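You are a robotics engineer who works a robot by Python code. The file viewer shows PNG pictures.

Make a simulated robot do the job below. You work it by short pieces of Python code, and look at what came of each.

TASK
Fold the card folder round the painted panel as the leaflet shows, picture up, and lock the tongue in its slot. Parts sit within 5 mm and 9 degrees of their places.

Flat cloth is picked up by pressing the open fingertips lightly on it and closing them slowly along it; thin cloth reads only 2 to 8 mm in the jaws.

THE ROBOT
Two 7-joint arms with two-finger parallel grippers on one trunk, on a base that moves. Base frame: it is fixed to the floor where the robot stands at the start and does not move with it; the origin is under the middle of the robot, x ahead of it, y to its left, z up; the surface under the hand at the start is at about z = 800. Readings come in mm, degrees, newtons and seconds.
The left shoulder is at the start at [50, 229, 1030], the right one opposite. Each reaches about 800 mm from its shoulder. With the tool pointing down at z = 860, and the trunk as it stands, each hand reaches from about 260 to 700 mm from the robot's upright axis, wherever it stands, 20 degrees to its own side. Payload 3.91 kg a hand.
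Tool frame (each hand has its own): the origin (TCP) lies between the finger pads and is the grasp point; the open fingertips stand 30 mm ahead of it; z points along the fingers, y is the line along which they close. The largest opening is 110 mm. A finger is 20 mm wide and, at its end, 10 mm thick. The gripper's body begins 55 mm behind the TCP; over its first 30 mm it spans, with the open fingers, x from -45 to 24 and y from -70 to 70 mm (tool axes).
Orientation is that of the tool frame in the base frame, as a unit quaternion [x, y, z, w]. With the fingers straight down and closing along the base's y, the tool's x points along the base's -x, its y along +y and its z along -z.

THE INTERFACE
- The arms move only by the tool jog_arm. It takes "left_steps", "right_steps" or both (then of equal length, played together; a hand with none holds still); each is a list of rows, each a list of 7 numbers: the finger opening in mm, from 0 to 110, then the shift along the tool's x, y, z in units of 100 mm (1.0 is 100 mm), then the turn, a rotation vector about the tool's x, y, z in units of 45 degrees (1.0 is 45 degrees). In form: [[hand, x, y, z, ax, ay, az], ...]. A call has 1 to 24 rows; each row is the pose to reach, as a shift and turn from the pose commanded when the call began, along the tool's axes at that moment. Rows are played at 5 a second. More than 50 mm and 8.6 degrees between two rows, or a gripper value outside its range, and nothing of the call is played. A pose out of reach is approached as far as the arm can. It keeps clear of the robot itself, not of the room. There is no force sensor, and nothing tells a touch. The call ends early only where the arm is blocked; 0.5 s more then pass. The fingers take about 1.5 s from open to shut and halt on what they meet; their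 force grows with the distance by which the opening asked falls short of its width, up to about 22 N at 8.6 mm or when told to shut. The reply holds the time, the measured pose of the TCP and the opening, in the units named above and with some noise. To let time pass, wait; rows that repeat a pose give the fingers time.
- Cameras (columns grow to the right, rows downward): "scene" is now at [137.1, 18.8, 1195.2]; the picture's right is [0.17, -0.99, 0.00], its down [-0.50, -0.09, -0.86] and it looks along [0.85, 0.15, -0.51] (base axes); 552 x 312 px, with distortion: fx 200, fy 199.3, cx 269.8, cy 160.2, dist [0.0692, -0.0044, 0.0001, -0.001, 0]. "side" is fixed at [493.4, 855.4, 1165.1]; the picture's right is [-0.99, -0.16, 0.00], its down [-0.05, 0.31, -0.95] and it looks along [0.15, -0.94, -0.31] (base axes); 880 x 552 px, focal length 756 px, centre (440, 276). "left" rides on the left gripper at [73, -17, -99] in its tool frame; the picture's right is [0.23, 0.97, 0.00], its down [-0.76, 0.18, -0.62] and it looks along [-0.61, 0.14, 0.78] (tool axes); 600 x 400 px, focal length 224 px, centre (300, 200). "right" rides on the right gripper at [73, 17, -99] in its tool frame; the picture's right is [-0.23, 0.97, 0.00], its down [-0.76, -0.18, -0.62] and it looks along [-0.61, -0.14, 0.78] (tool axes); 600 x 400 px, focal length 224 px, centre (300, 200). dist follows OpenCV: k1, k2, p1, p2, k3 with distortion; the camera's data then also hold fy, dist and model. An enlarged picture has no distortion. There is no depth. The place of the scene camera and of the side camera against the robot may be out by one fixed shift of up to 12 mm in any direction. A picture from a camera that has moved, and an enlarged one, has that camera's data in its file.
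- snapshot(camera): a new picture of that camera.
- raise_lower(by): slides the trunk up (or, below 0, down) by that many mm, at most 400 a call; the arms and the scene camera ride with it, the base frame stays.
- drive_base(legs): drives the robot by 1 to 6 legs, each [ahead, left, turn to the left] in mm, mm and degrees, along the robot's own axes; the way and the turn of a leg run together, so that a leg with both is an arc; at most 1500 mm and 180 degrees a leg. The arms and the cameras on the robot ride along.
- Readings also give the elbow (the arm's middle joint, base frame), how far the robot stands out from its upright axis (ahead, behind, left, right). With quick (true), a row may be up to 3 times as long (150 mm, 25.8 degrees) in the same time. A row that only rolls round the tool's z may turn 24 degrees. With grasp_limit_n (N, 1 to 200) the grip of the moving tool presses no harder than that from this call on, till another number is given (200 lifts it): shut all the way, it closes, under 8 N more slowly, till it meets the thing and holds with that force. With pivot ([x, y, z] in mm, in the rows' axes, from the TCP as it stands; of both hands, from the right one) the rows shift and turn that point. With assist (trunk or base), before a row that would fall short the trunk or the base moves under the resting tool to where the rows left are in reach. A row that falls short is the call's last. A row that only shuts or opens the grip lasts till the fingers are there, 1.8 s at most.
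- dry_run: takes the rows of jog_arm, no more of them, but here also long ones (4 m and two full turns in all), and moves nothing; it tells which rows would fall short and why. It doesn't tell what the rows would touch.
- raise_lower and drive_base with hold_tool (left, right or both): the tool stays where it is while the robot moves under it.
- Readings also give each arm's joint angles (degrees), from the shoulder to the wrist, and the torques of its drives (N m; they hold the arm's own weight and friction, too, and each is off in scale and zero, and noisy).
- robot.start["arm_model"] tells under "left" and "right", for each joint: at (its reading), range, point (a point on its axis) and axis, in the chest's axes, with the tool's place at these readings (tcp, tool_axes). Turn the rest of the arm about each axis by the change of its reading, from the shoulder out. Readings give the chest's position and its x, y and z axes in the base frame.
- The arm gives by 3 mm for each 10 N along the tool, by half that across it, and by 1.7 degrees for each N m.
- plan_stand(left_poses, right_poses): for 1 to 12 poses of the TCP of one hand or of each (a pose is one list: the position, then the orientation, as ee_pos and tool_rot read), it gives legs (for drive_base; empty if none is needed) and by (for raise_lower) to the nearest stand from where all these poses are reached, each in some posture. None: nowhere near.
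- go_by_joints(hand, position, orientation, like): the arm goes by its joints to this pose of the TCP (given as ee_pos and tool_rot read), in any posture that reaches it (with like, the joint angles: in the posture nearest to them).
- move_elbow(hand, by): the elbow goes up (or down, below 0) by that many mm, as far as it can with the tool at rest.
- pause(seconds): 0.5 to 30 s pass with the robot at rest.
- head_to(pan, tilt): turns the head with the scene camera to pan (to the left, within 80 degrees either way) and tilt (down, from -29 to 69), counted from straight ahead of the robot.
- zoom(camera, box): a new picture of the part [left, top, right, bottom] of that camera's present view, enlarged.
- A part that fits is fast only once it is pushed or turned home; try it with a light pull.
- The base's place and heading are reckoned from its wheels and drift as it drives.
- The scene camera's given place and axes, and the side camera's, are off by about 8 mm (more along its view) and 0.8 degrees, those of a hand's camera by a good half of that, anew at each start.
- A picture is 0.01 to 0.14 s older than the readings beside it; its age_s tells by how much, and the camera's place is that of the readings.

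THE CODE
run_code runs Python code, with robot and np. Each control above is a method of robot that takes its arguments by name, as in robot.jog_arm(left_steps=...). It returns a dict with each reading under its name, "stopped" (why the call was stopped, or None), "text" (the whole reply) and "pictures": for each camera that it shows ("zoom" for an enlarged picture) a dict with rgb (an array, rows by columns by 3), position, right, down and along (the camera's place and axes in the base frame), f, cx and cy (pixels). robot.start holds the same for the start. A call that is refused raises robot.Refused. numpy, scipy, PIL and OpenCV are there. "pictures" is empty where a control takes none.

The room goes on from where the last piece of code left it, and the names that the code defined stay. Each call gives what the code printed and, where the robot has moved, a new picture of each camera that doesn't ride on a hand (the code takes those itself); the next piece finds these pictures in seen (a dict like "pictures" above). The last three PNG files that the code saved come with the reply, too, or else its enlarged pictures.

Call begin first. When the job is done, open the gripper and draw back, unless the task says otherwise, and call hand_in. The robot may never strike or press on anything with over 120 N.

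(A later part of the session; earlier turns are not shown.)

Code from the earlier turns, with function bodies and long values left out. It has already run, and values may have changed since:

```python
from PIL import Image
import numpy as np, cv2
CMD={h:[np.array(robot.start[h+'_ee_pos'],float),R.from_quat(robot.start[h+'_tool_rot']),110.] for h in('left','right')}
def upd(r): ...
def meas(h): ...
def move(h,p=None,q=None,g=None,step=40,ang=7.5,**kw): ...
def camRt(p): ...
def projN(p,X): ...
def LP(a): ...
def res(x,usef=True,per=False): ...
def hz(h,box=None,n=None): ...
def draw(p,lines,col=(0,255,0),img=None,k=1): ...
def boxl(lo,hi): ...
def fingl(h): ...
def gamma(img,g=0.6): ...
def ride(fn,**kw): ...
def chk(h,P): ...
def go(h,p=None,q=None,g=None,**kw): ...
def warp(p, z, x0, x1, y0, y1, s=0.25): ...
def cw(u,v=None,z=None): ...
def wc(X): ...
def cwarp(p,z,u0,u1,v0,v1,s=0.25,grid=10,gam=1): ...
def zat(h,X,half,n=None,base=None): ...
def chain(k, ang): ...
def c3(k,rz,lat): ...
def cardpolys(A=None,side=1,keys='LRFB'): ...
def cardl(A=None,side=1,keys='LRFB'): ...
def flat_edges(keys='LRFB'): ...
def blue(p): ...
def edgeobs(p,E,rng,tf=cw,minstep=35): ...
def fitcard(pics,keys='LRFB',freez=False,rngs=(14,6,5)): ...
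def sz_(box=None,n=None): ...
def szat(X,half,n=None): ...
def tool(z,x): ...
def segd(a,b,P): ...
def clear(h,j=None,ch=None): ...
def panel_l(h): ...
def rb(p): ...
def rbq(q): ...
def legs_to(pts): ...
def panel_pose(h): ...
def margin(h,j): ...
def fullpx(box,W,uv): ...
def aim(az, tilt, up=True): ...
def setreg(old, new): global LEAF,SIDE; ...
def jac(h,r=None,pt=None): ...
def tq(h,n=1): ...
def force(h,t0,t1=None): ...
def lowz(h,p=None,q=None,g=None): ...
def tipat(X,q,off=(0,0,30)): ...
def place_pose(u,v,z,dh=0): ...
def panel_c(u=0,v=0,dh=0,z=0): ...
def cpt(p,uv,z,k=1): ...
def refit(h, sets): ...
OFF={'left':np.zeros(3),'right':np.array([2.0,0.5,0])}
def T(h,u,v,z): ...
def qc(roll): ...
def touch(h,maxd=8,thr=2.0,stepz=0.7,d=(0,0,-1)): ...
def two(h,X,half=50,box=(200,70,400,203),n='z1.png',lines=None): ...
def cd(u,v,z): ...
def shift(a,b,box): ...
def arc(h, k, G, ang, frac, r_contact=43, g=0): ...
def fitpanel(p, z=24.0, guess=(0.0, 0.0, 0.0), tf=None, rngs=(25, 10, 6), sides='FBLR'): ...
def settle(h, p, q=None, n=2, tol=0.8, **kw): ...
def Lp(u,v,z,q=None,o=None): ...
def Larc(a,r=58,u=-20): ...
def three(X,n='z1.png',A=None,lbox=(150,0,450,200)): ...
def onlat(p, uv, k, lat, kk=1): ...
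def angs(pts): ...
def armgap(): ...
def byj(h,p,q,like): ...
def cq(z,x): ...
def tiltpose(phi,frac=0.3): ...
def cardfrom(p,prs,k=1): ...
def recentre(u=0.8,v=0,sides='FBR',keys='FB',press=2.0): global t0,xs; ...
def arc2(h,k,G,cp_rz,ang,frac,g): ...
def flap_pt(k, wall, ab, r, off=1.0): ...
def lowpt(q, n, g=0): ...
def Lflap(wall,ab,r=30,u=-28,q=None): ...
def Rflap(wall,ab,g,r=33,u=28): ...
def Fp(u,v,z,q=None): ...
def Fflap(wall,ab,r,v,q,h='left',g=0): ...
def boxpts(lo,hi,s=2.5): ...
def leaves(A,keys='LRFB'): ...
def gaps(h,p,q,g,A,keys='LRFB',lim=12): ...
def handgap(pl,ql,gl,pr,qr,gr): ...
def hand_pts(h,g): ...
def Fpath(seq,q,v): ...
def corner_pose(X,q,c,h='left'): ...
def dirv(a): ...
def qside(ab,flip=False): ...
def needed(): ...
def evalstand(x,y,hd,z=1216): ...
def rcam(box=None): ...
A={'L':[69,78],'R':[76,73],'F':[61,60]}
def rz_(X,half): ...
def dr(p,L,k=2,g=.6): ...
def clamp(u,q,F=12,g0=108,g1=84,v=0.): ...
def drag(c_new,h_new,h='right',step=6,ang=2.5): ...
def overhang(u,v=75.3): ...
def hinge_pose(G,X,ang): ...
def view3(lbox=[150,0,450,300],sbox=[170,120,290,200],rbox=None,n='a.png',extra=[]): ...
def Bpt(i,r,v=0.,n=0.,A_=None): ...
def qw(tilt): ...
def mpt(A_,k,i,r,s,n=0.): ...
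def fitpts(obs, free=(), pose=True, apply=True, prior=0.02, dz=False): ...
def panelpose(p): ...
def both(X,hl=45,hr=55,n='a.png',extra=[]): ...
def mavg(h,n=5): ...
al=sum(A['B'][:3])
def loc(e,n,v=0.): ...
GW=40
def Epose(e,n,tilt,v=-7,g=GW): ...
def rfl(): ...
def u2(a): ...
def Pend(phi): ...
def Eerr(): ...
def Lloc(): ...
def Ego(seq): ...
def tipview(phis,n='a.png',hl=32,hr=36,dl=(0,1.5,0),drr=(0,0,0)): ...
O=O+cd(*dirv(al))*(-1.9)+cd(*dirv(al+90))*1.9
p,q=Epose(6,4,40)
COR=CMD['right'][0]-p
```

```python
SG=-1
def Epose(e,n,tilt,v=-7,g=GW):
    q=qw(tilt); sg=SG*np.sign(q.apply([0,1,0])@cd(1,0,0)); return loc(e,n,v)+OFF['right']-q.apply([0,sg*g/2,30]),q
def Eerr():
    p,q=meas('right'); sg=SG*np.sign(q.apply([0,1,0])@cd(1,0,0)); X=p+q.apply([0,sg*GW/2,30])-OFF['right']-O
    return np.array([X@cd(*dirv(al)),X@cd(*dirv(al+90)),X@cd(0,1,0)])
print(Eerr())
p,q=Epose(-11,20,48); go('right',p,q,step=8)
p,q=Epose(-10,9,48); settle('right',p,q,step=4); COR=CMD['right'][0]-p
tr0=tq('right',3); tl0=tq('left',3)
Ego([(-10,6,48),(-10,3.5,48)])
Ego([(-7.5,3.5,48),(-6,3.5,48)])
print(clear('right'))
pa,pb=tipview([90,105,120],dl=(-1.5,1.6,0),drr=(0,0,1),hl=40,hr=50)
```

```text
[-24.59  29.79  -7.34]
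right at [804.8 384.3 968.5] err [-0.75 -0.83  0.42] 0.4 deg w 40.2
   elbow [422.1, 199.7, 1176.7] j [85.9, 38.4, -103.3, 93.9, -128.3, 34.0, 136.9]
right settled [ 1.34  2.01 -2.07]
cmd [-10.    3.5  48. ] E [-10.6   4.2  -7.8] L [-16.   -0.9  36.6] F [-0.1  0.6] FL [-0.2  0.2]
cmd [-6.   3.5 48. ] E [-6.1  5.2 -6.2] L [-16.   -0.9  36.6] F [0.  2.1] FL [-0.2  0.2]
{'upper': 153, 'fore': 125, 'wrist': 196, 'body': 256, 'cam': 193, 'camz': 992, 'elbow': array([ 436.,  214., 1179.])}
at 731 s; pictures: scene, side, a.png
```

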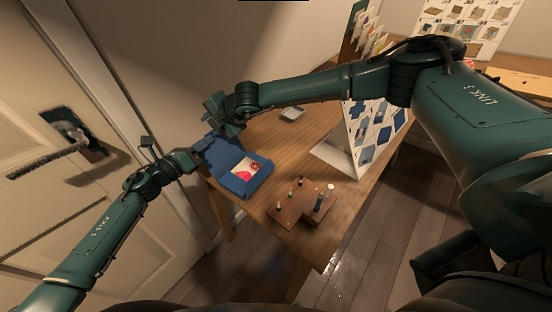

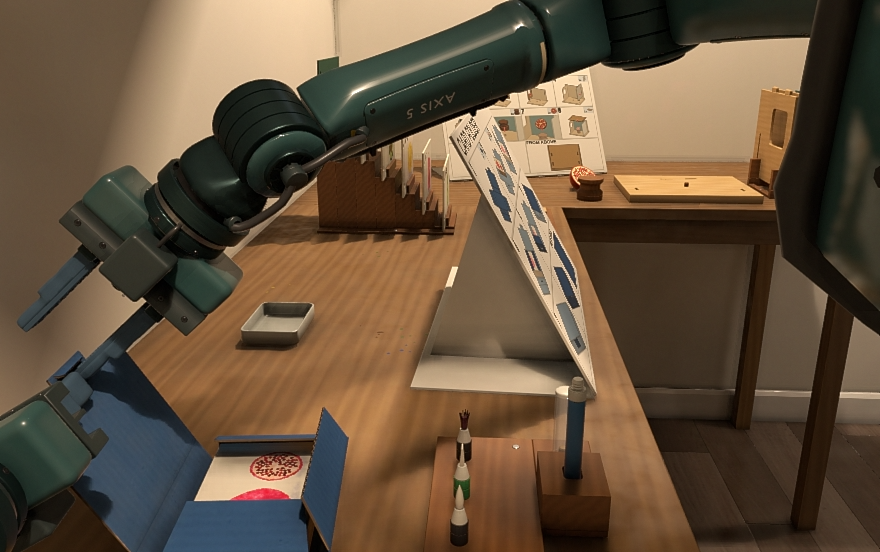

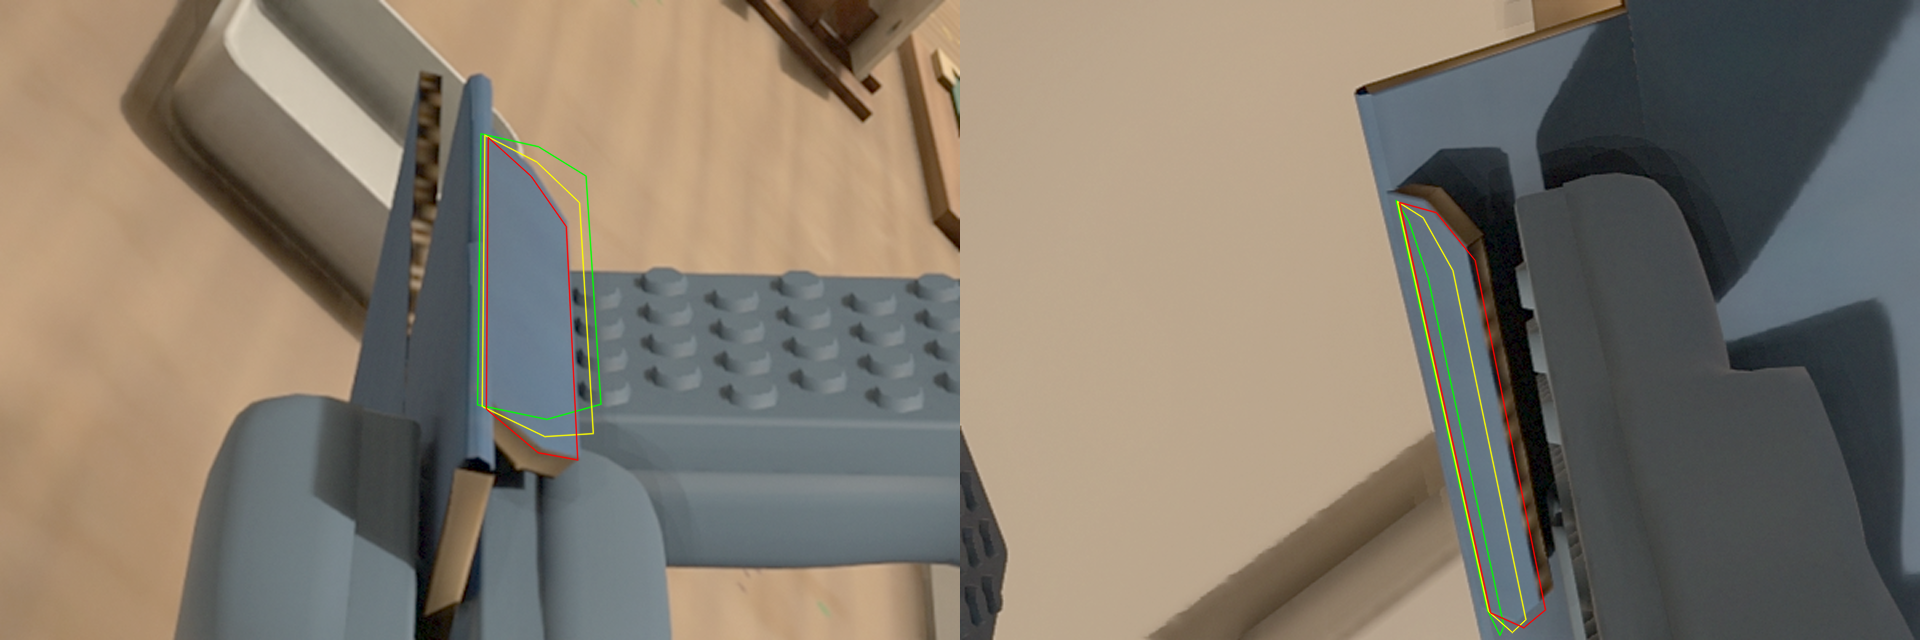

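```python
Ego([(-5,2.6,48),(-3.5,2.6,48)])
Ego([(-2,2.6,48),(-0.5,2.6,48)])
pa,pb=tipview([80,90,100],dl=(-1.5,1.6,0),drr=(0,0,1),hl=36,hr=50)
```

```text
cmd [-3.5  2.6 48. ] E [-3.5  2.4 -7.4] L [-15.9  -1.   36.7] F [-0.7 -0.2] FL [ 0.2 -0. ]
cmd [-0.5  2.6 48. ] E [-0.7  2.7 -7.1] L [-15.   -1.3  36.2] F [-1.5  1.7] FL [ 1.4 -0.6]
at 735 s; pictures: scene, side, a.png
```

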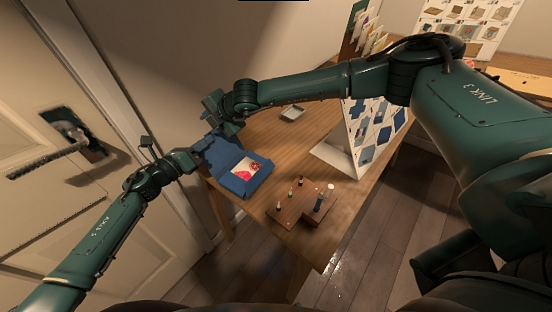

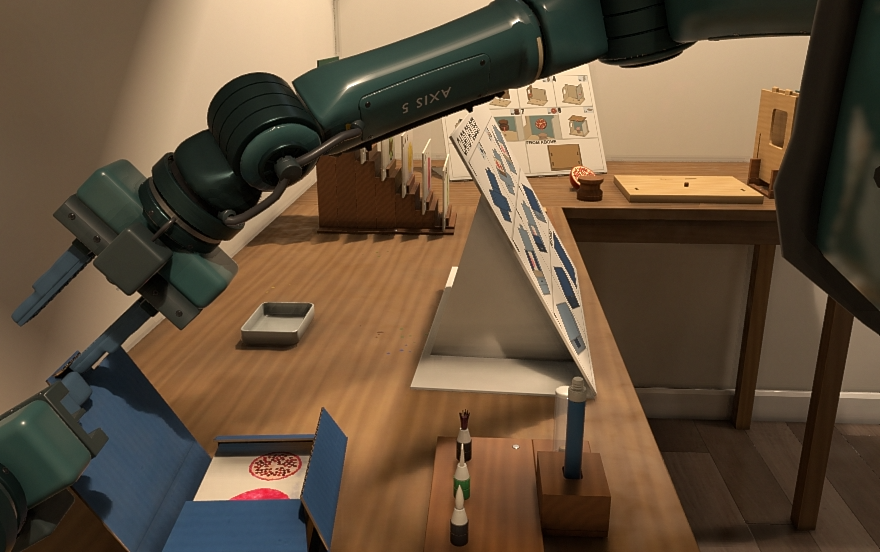

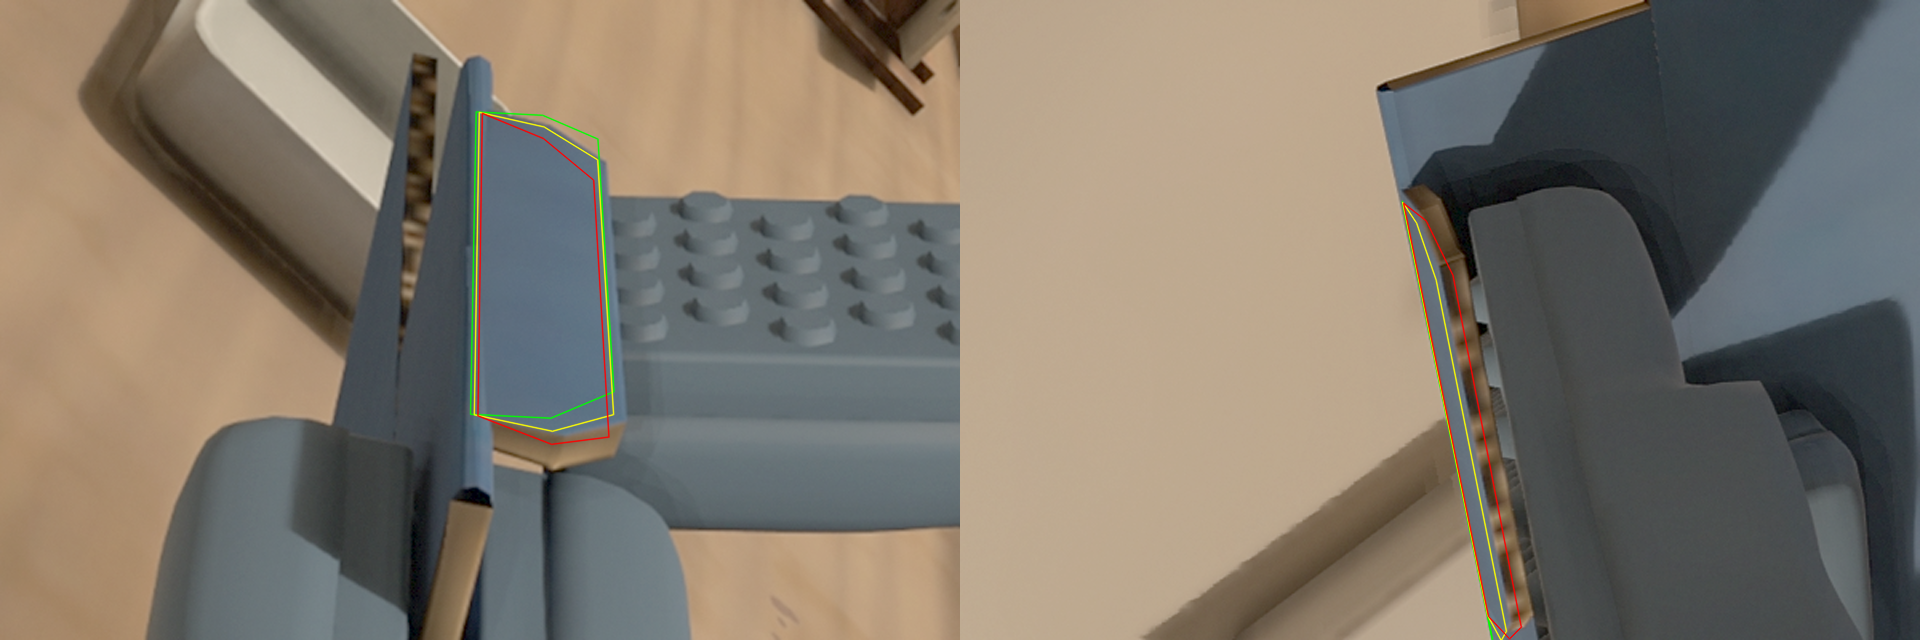

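```python
Ego([(-3,2.8,48),(-6,3,48),(-8,3,48)])
pa,pb=tipview([90,100,110],dl=(-1.5,2.2,0),drr=(0,0,0),hl=36,hr=50)
```

```text
cmd [-8  3 48] E [-8.9  5.2 -8.3] L [-15.3  -2.   37.8] F [0.3 1.3] FL [0.4 0.2]
at 737 s; pictures: scene, side, a.png
```

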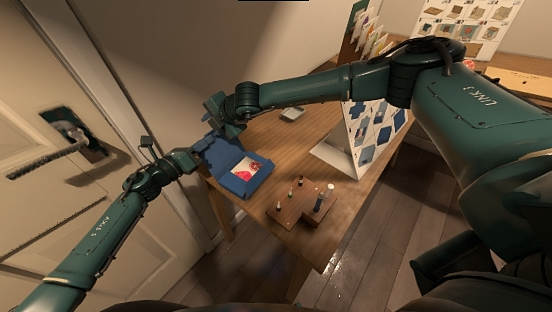

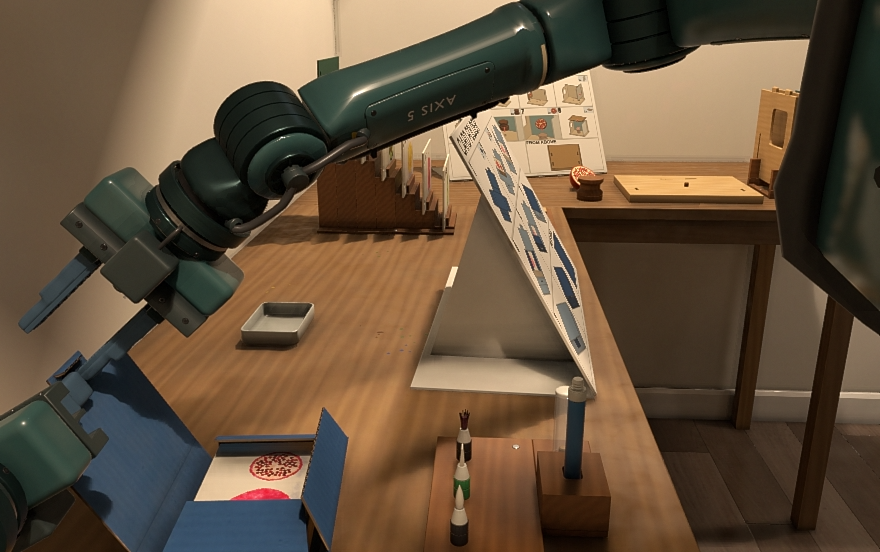

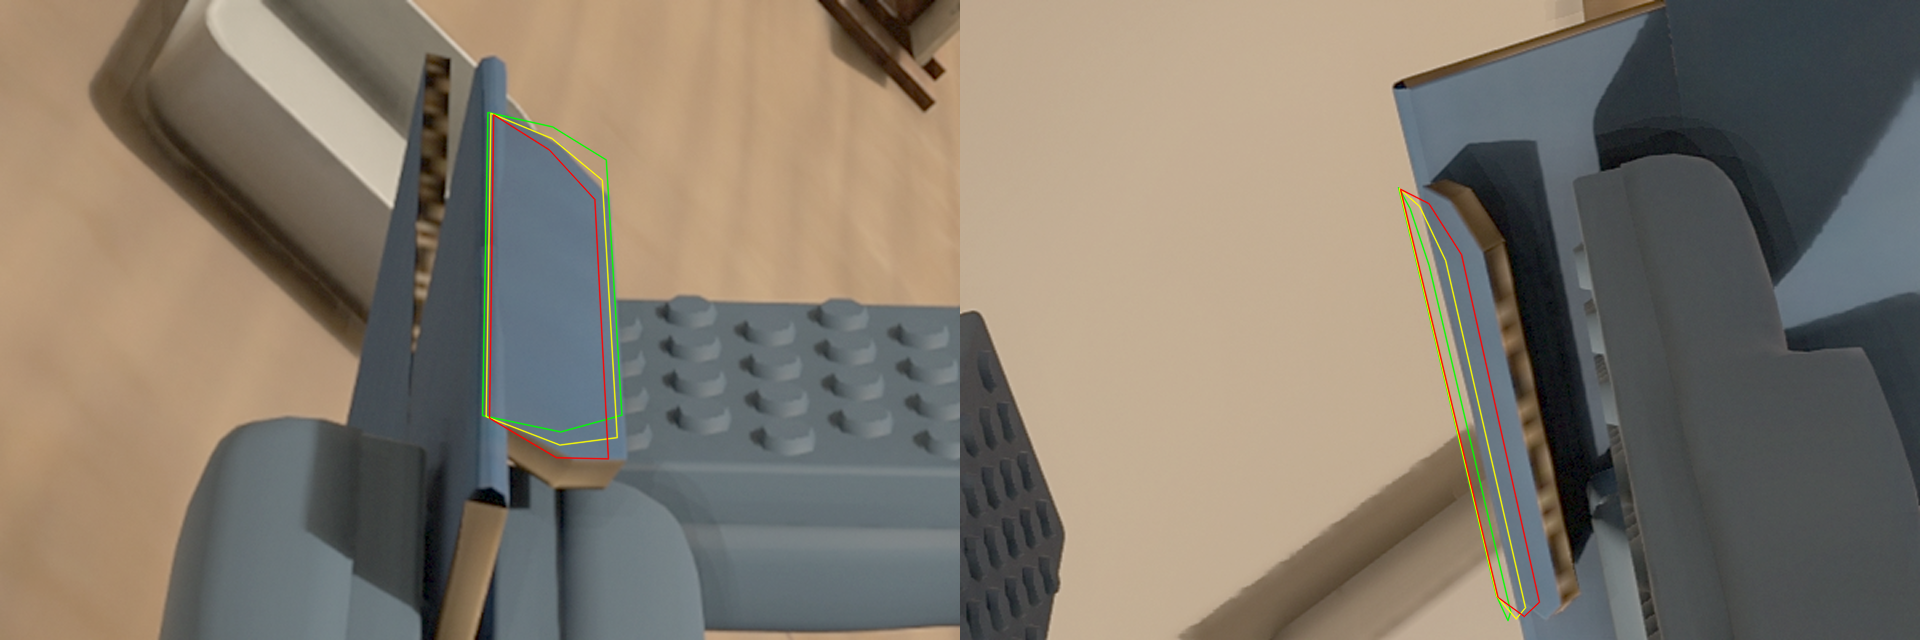

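```python
Ego([(-5,2.4,48),(-2,2.4,48),(0,2.4,48),(0.6,2.4,48)])
pa,pb=tipview([80,90,100],dl=(-1.5,2.2,0),drr=(0,0,1),hl=36,hr=50,n='b.png')
Ego([(-3,2.8,48),(-6,3,48),(-8,4,48),(-8,10,48)])
pa,pb=tipview([90,100,110],dl=(-1.5,2.2,0),drr=(0,0,0),hl=36,hr=50)
```

```text
cmd [ 0.6  2.4 48. ] E [ 1.3  2.5 -7.4] L [-15.1  -2.1  38. ] F [-1.3  1.3] FL [ 1.2 -0.4]
cmd [-8 10 48] E [-8.5 10.7 -7.5] L [-15.3  -2.   37.8] F [ 0.  -0.5] FL [0.2 0.1]
at 741 s; pictures: scene, side, b.png, a.png
```

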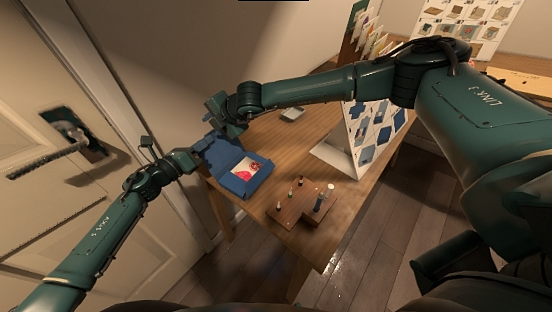

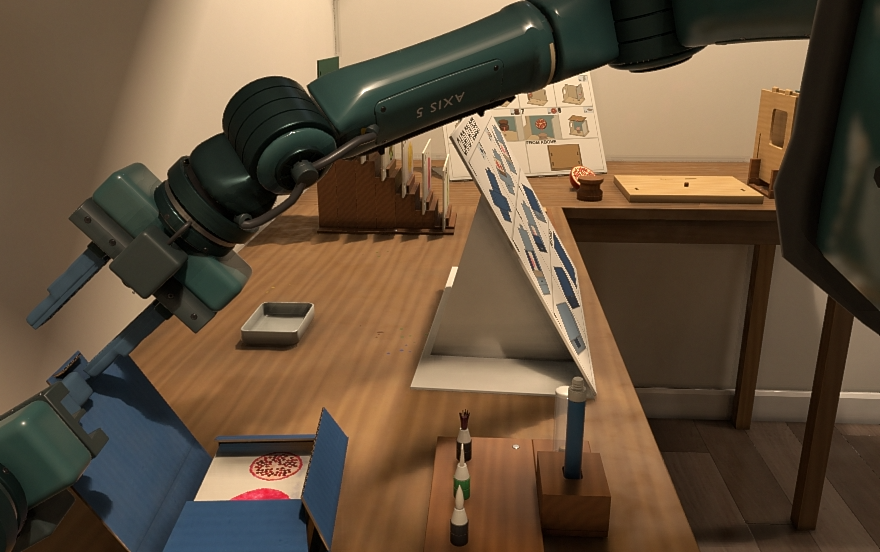

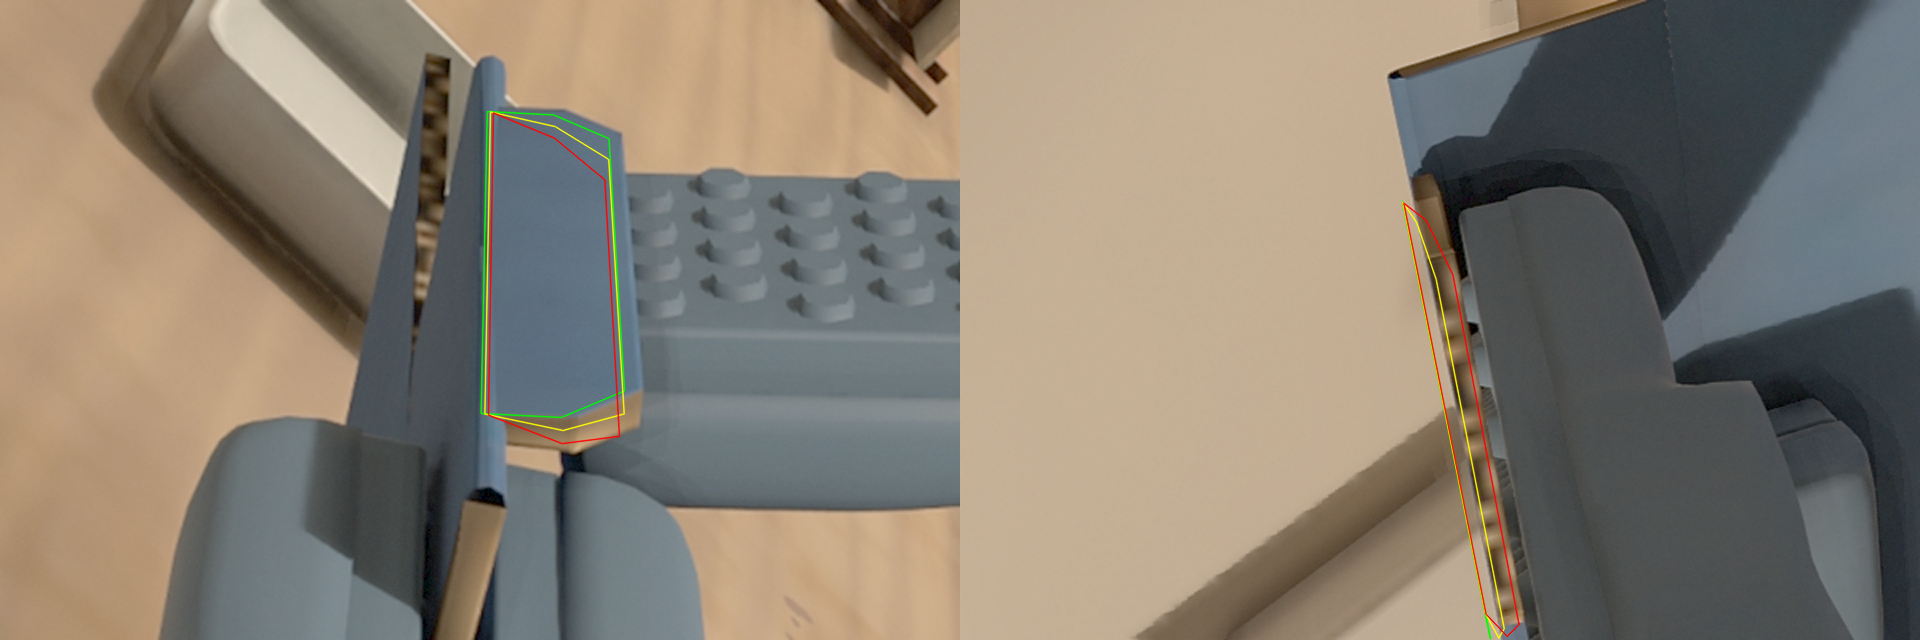

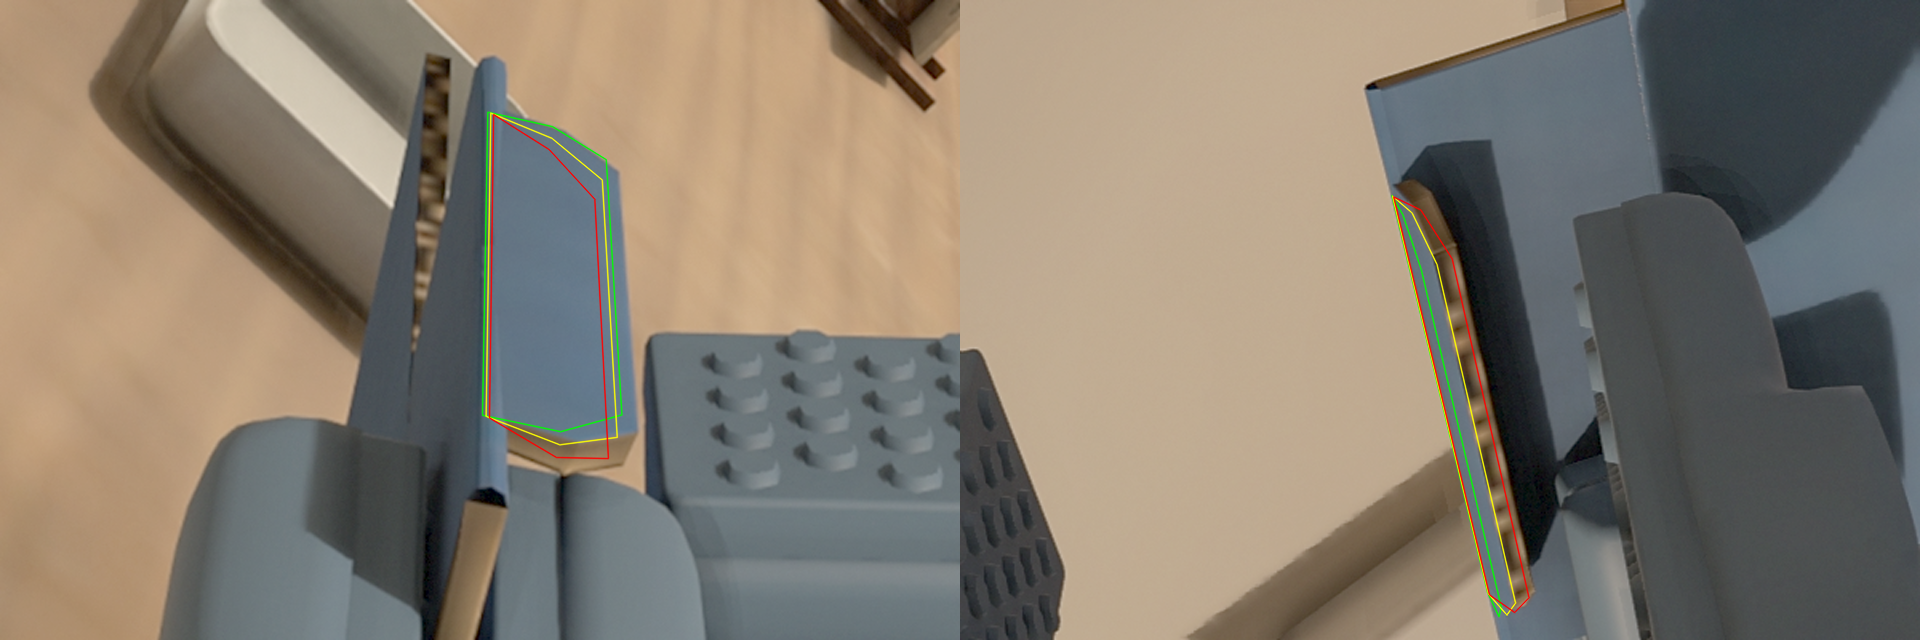

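```python
A['B'][3]=97
Ego([(-6,18,46),(0,26,42),(8,32,36)])
SG=1
p,q=Epose(16,-8,20,v=-3); go('right',p+[0,0,12],q,step=10)
move('left',g=8,verbose=False); move('left',g=16,verbose=False)
go('left',CMD['left'][0]+cd(0,28,0),step=10,verbose=False)
go('left',CMD['left'][0]+cd(*dirv(al))*(-24),step=10)
tl0=tq('left',3)
move('left',g=8,verbose=False); move('left',g=0); upd(robot.pause(seconds=0.5)); print(force('left',tl0))
pa,pb=both(Bpt(2,8,0),55,70)
```

```text
cmd [ 8 32 36] E [ 7.8 32.5 -7.4] L [-15.3  -2.   37.9] F [-0.2  1. ] FL [0.3 0.1]
right at [822.8 393.  975.9] err [0.61 0.6  0.48] 0.5 deg w 40.5
   elbow [488.3, 265.8, 1211.0] j [93.1, 21.8, -104.4, 70.0, -88.5, 59.4, 108.1]
left at [801.9 459.3 897.5] err [-1.16  0.95  0.52] 0.3 deg w 16.4
   elbow [575.8, 872.3, 942.3] j [29.5, 10.7, -40.4, 66.7, -54.1, 28.3, -70.3]
left at [802.  459.3 897.6] err [-1.06  0.95  0.62] 0.2 deg w 1.5
[ 0.18  0.34 -0.13]
at 750 s; pictures: scene, side, a.png
```

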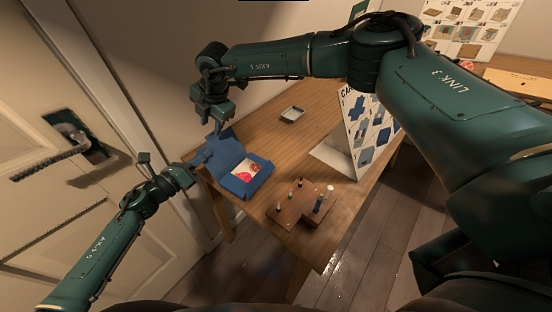

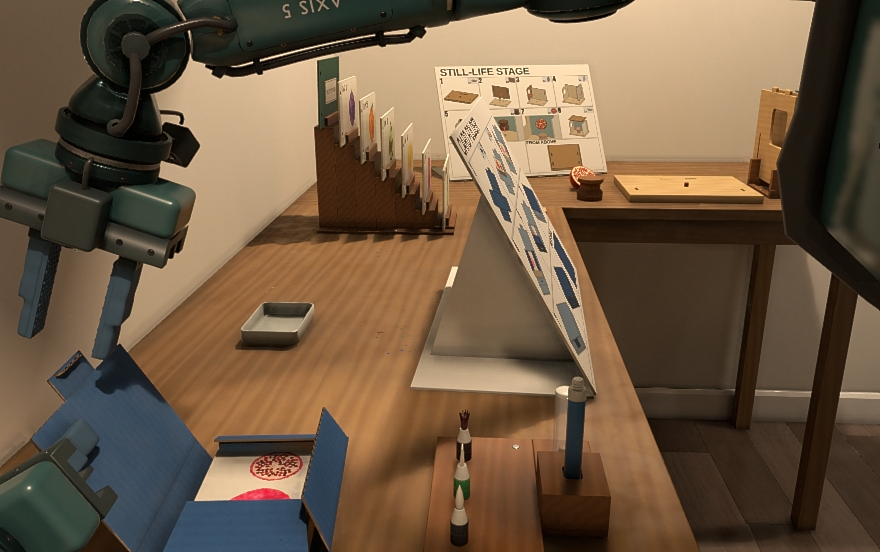

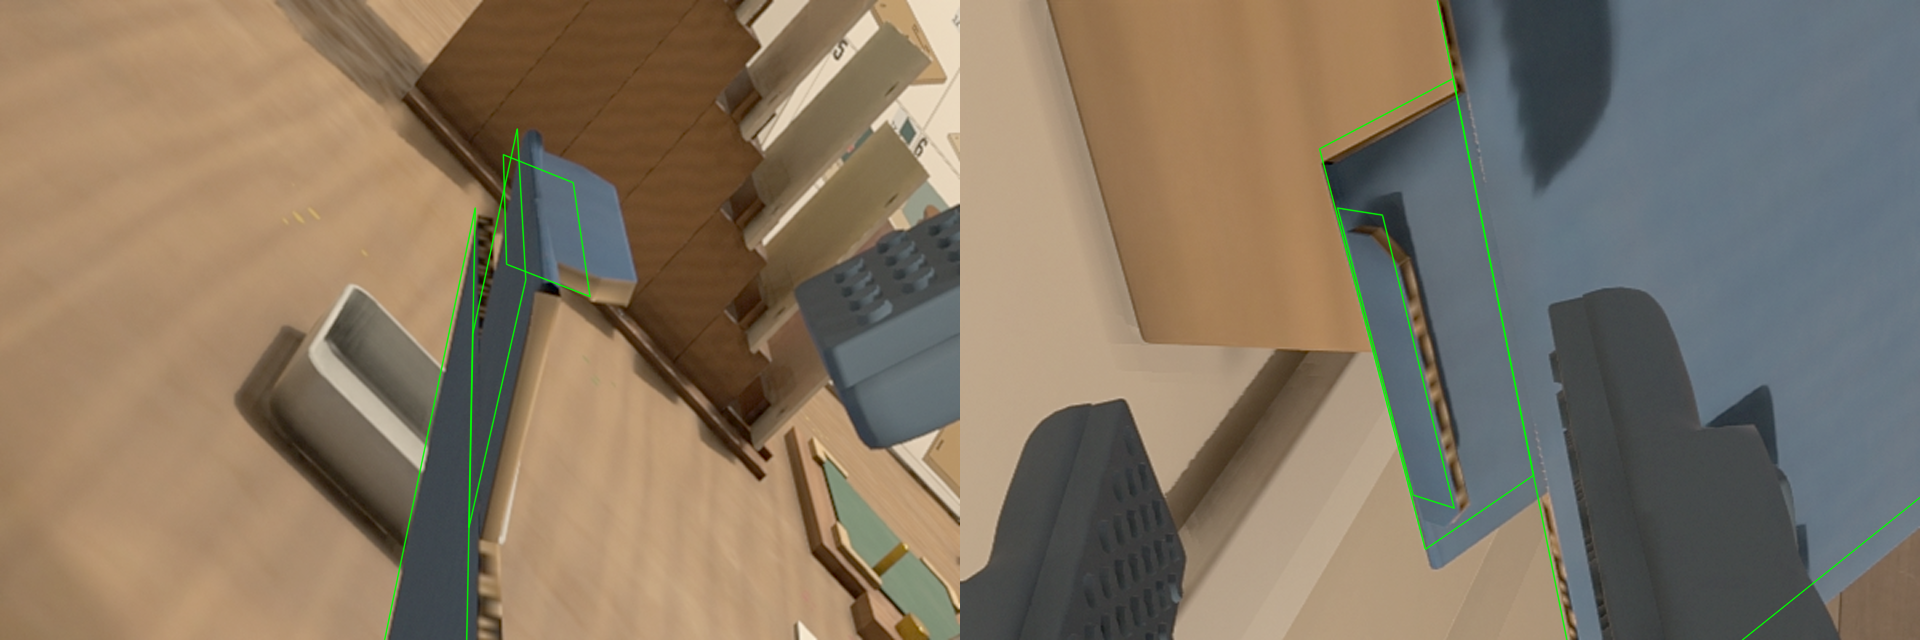

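```python
O=Bpt(2,0,0,1.0); L0=Lloc(); print(L0)
def Etab(phi,over=0.,tilt=20):
    fl=tilt+90-al
    E=(19.3*u2(phi)-u2(phi+90)-5*u2(fl)) if phi<fl else (14.3*u2(phi)-u2(phi+90))
    return (*(E+over*u2(phi+90)),tilt)
e_,n_,_=Etab(0); p,q=Epose(e_+4,n_-5,20,v=-7); settle('right',p,q,step=6); COR=CMD['right'][0]-p
tr0=tq('right',3); tl0=tq('left',3)
def tabview(phis,n='a.png',hl=50,hr=70,dl=(0,1.0,0),drr=(0,0,1.5),tip=97):
    sh=Lloc()-L0; S_=cd(*dirv(al))*sh[0]+cd(*dirv(al+90))*sh[1]
    a=zat('left',loc(0,8,10)+S_,hl); b=rz_(loc(0,8,-8)+S_,hr); ims=[]
    for p,d in((a,dl),(b,drr)):
        im=dr(p,[],1.6,.55)
        for phi,col in zip(phis,[(0,255,0),(255,255,0),(255,0,0)]):
            pts=[(0,25.2),(18.5,25.2),(18.5,-25.2),(0,-25.2),(0,25.2)]
            ln=[loc(*(r*u2(phi)-u2(phi+90)+d[:2]),v+d[2])+S_ for r,v in pts]
            im=draw(p,[np.array(ln)],col=col,img=im,k=1.6)
        ims.append(im)
    Image.fromarray(np.hstack(ims)).save(n); return a,b
Ego([Etab(0,-2),Etab(5,1),Etab(15,1.5),Etab(25,2),Etab(35,2),Etab(45,2),Etab(55,2.5)])
Ego([Etab(f,2.5) for f in(65,75,85,95,103,110)])
pa,pb=tabview([95,110,125])
```

```text
[-23.59   0.45  66.81]
right settled [ 0.34 -0.28 -0.02]
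cmd [ 7.  12.6 20. ] E [ 6.9 14.9 -6.8] L [-23.9   0.5  66.7] F [3.1 0.4] FL [-1.5  0.5]
cmd [-6.3 12.9 20. ] E [-6.2 13.7 -6.6] L [-23.9   0.3  66.8] F [2.2 1.8] FL [-1.3 -0.7]
at 760 s; pictures: scene, side, a.png
```

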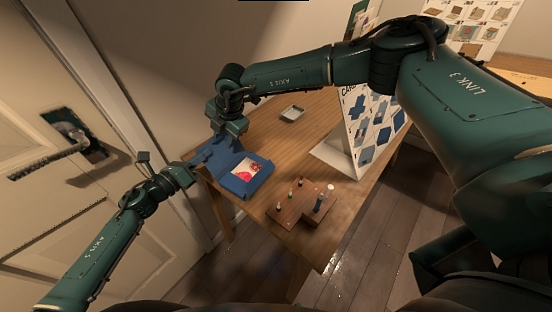

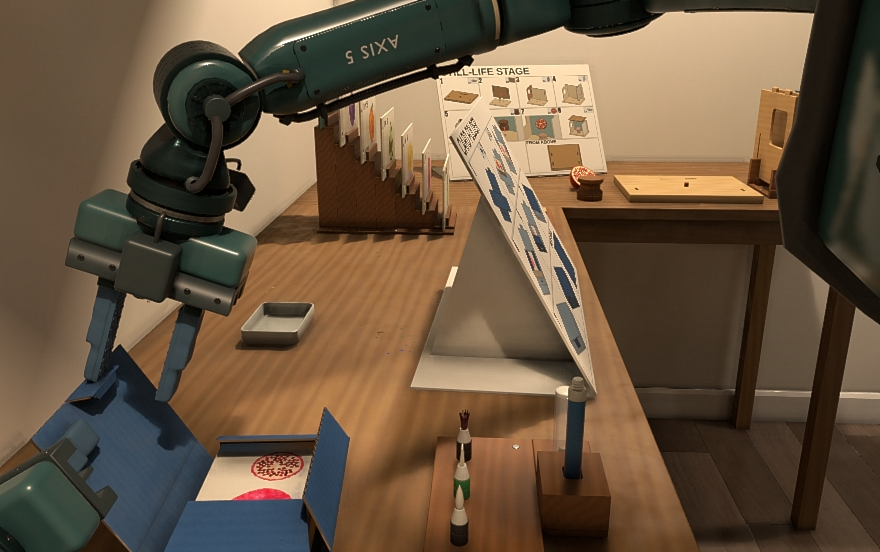

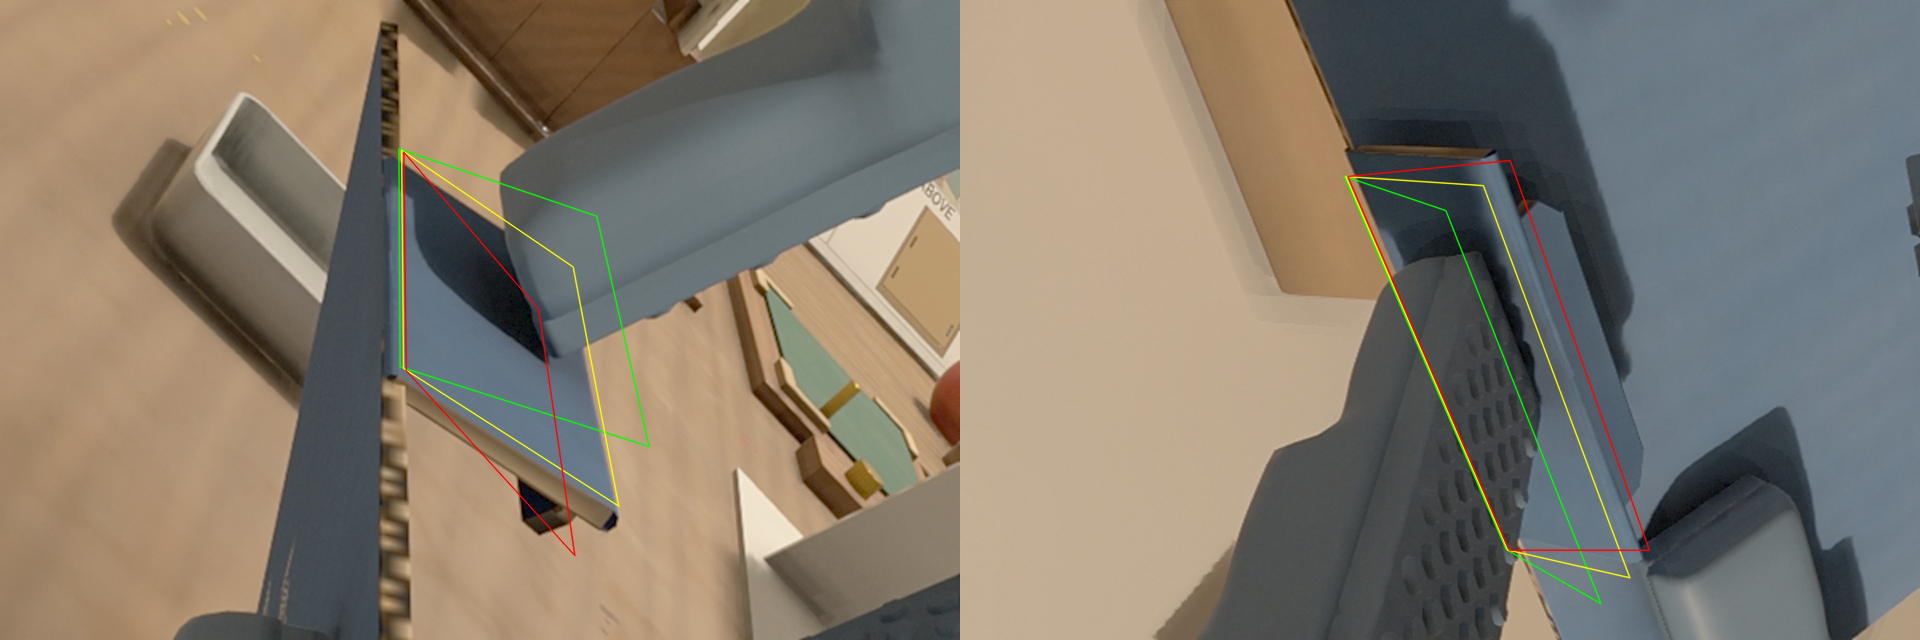

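```python
Ego([Etab(f,0) for f in(105,95,85,75,65,58)])
pa,pb=tabview([75,85,95])
```

```text
cmd [ 8.4 11.6 20. ] E [ 8.  12.8 -5.5] L [-23.7   0.4  66.8] F [0.9 1.7] FL [-0.2  0.2]
at 762 s; pictures: scene, side, a.png
```

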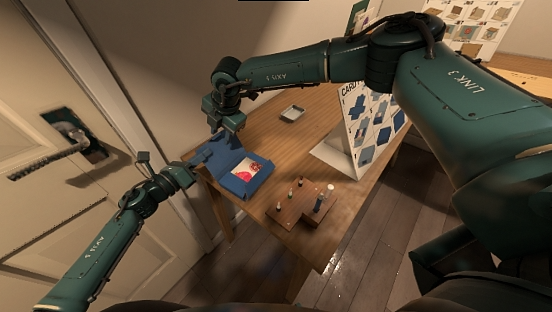

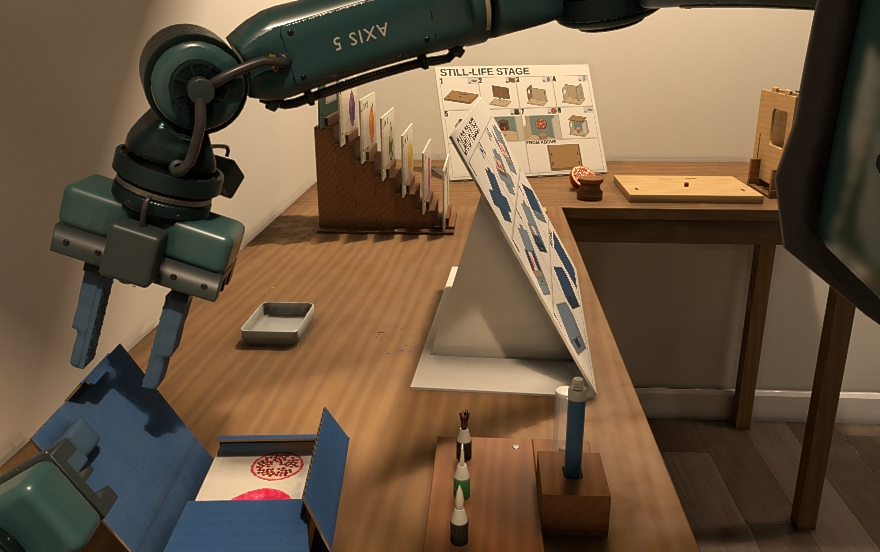

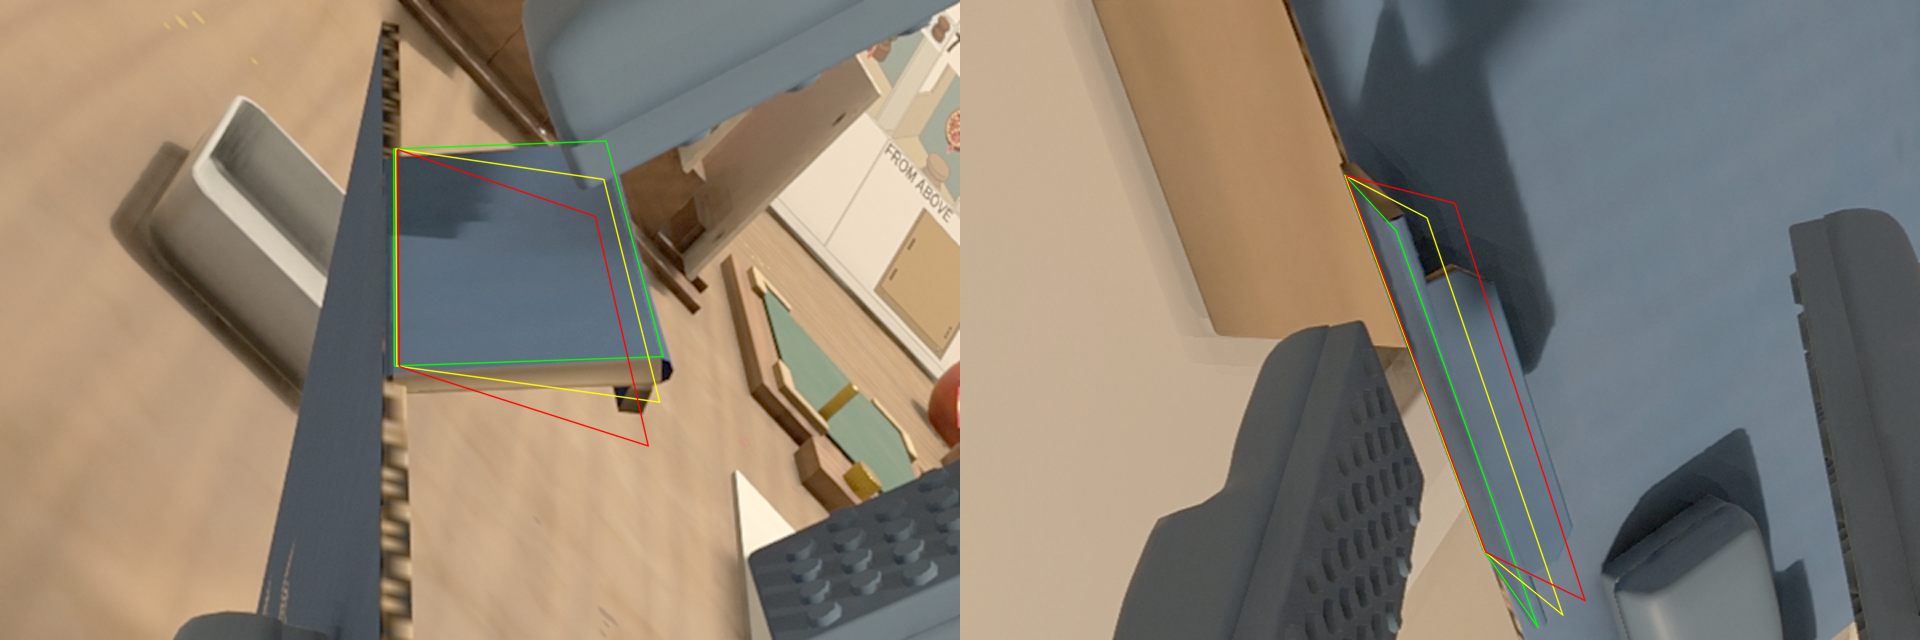

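```python
Ego([Etab(f,2.0,t) for f,t in((68,21),(78,22),(88,23),(98,24),(108,25),(116,26),(123,27),(129,28))])
pa,pb=tabview([120,130,140])
```

```text
cmd [-9.8 10.5 28. ] E [-9.4 11.9 -6. ] L [-23.9   0.4  66.7] F [3.  3.1] FL [-1.1 -0.7]
at 766 s; pictures: scene, side, a.png
```

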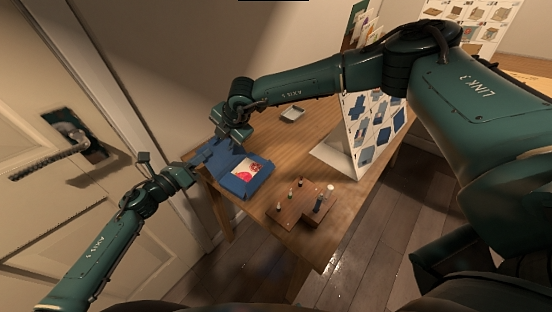

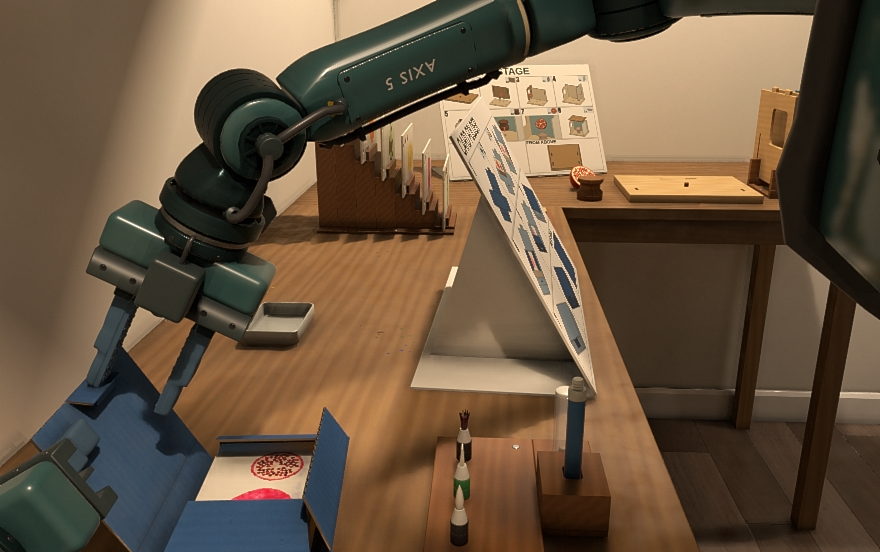

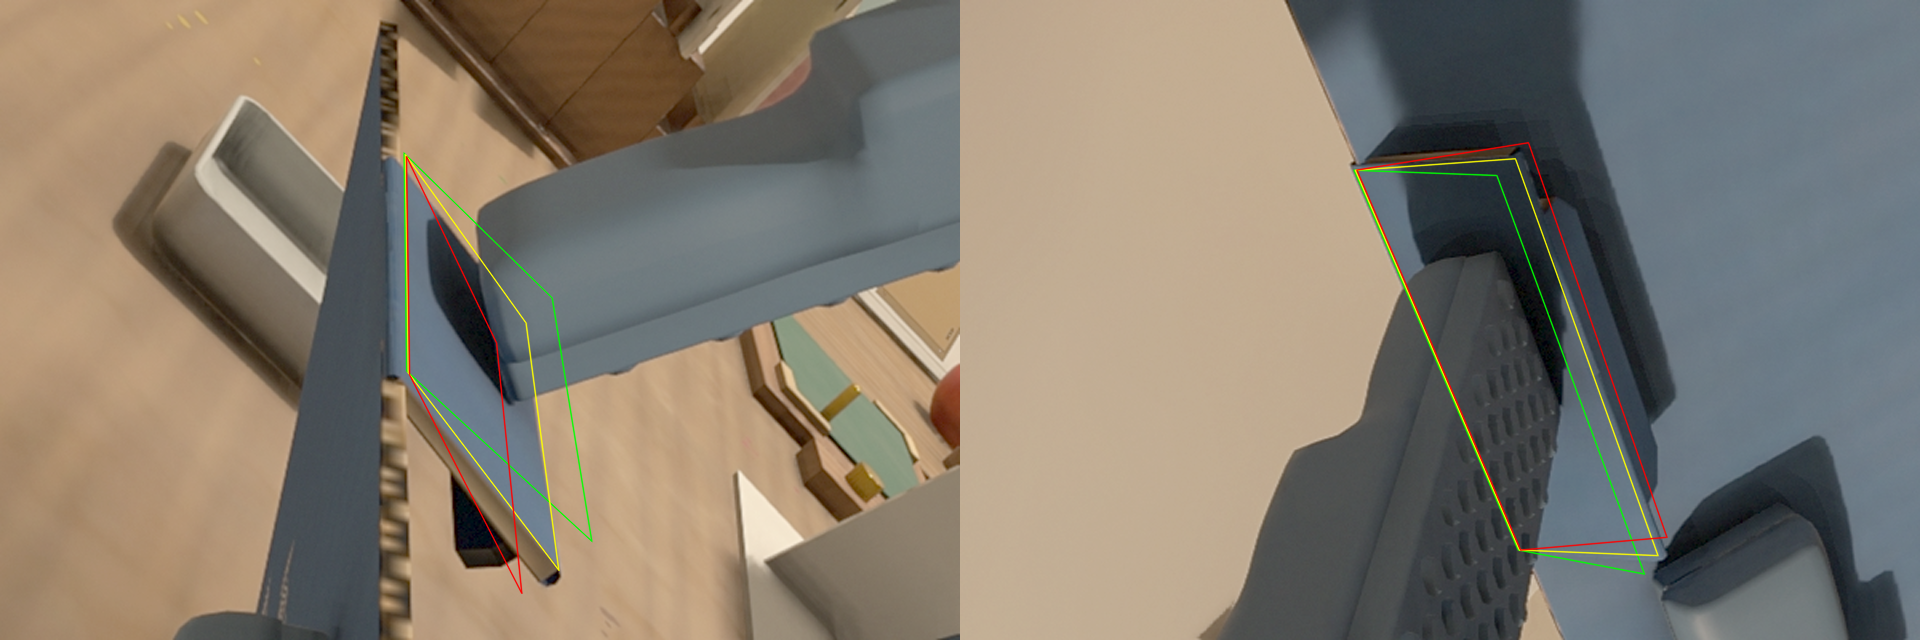

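```python
Ego([Etab(f,0,t) for f,t in((125,28),(115,27),(105,26),(95,25),(85,25),(76,25))])
pa,pb=tabview([85,95,105])
```

```text
cmd [ 4.4 13.6 25. ] E [ 4.2 15.9 -4.9] L [-23.7   0.4  66.8] F [0.1 0.4] FL [-0.1  0. ]
at 768 s; pictures: scene, side, a.png
```

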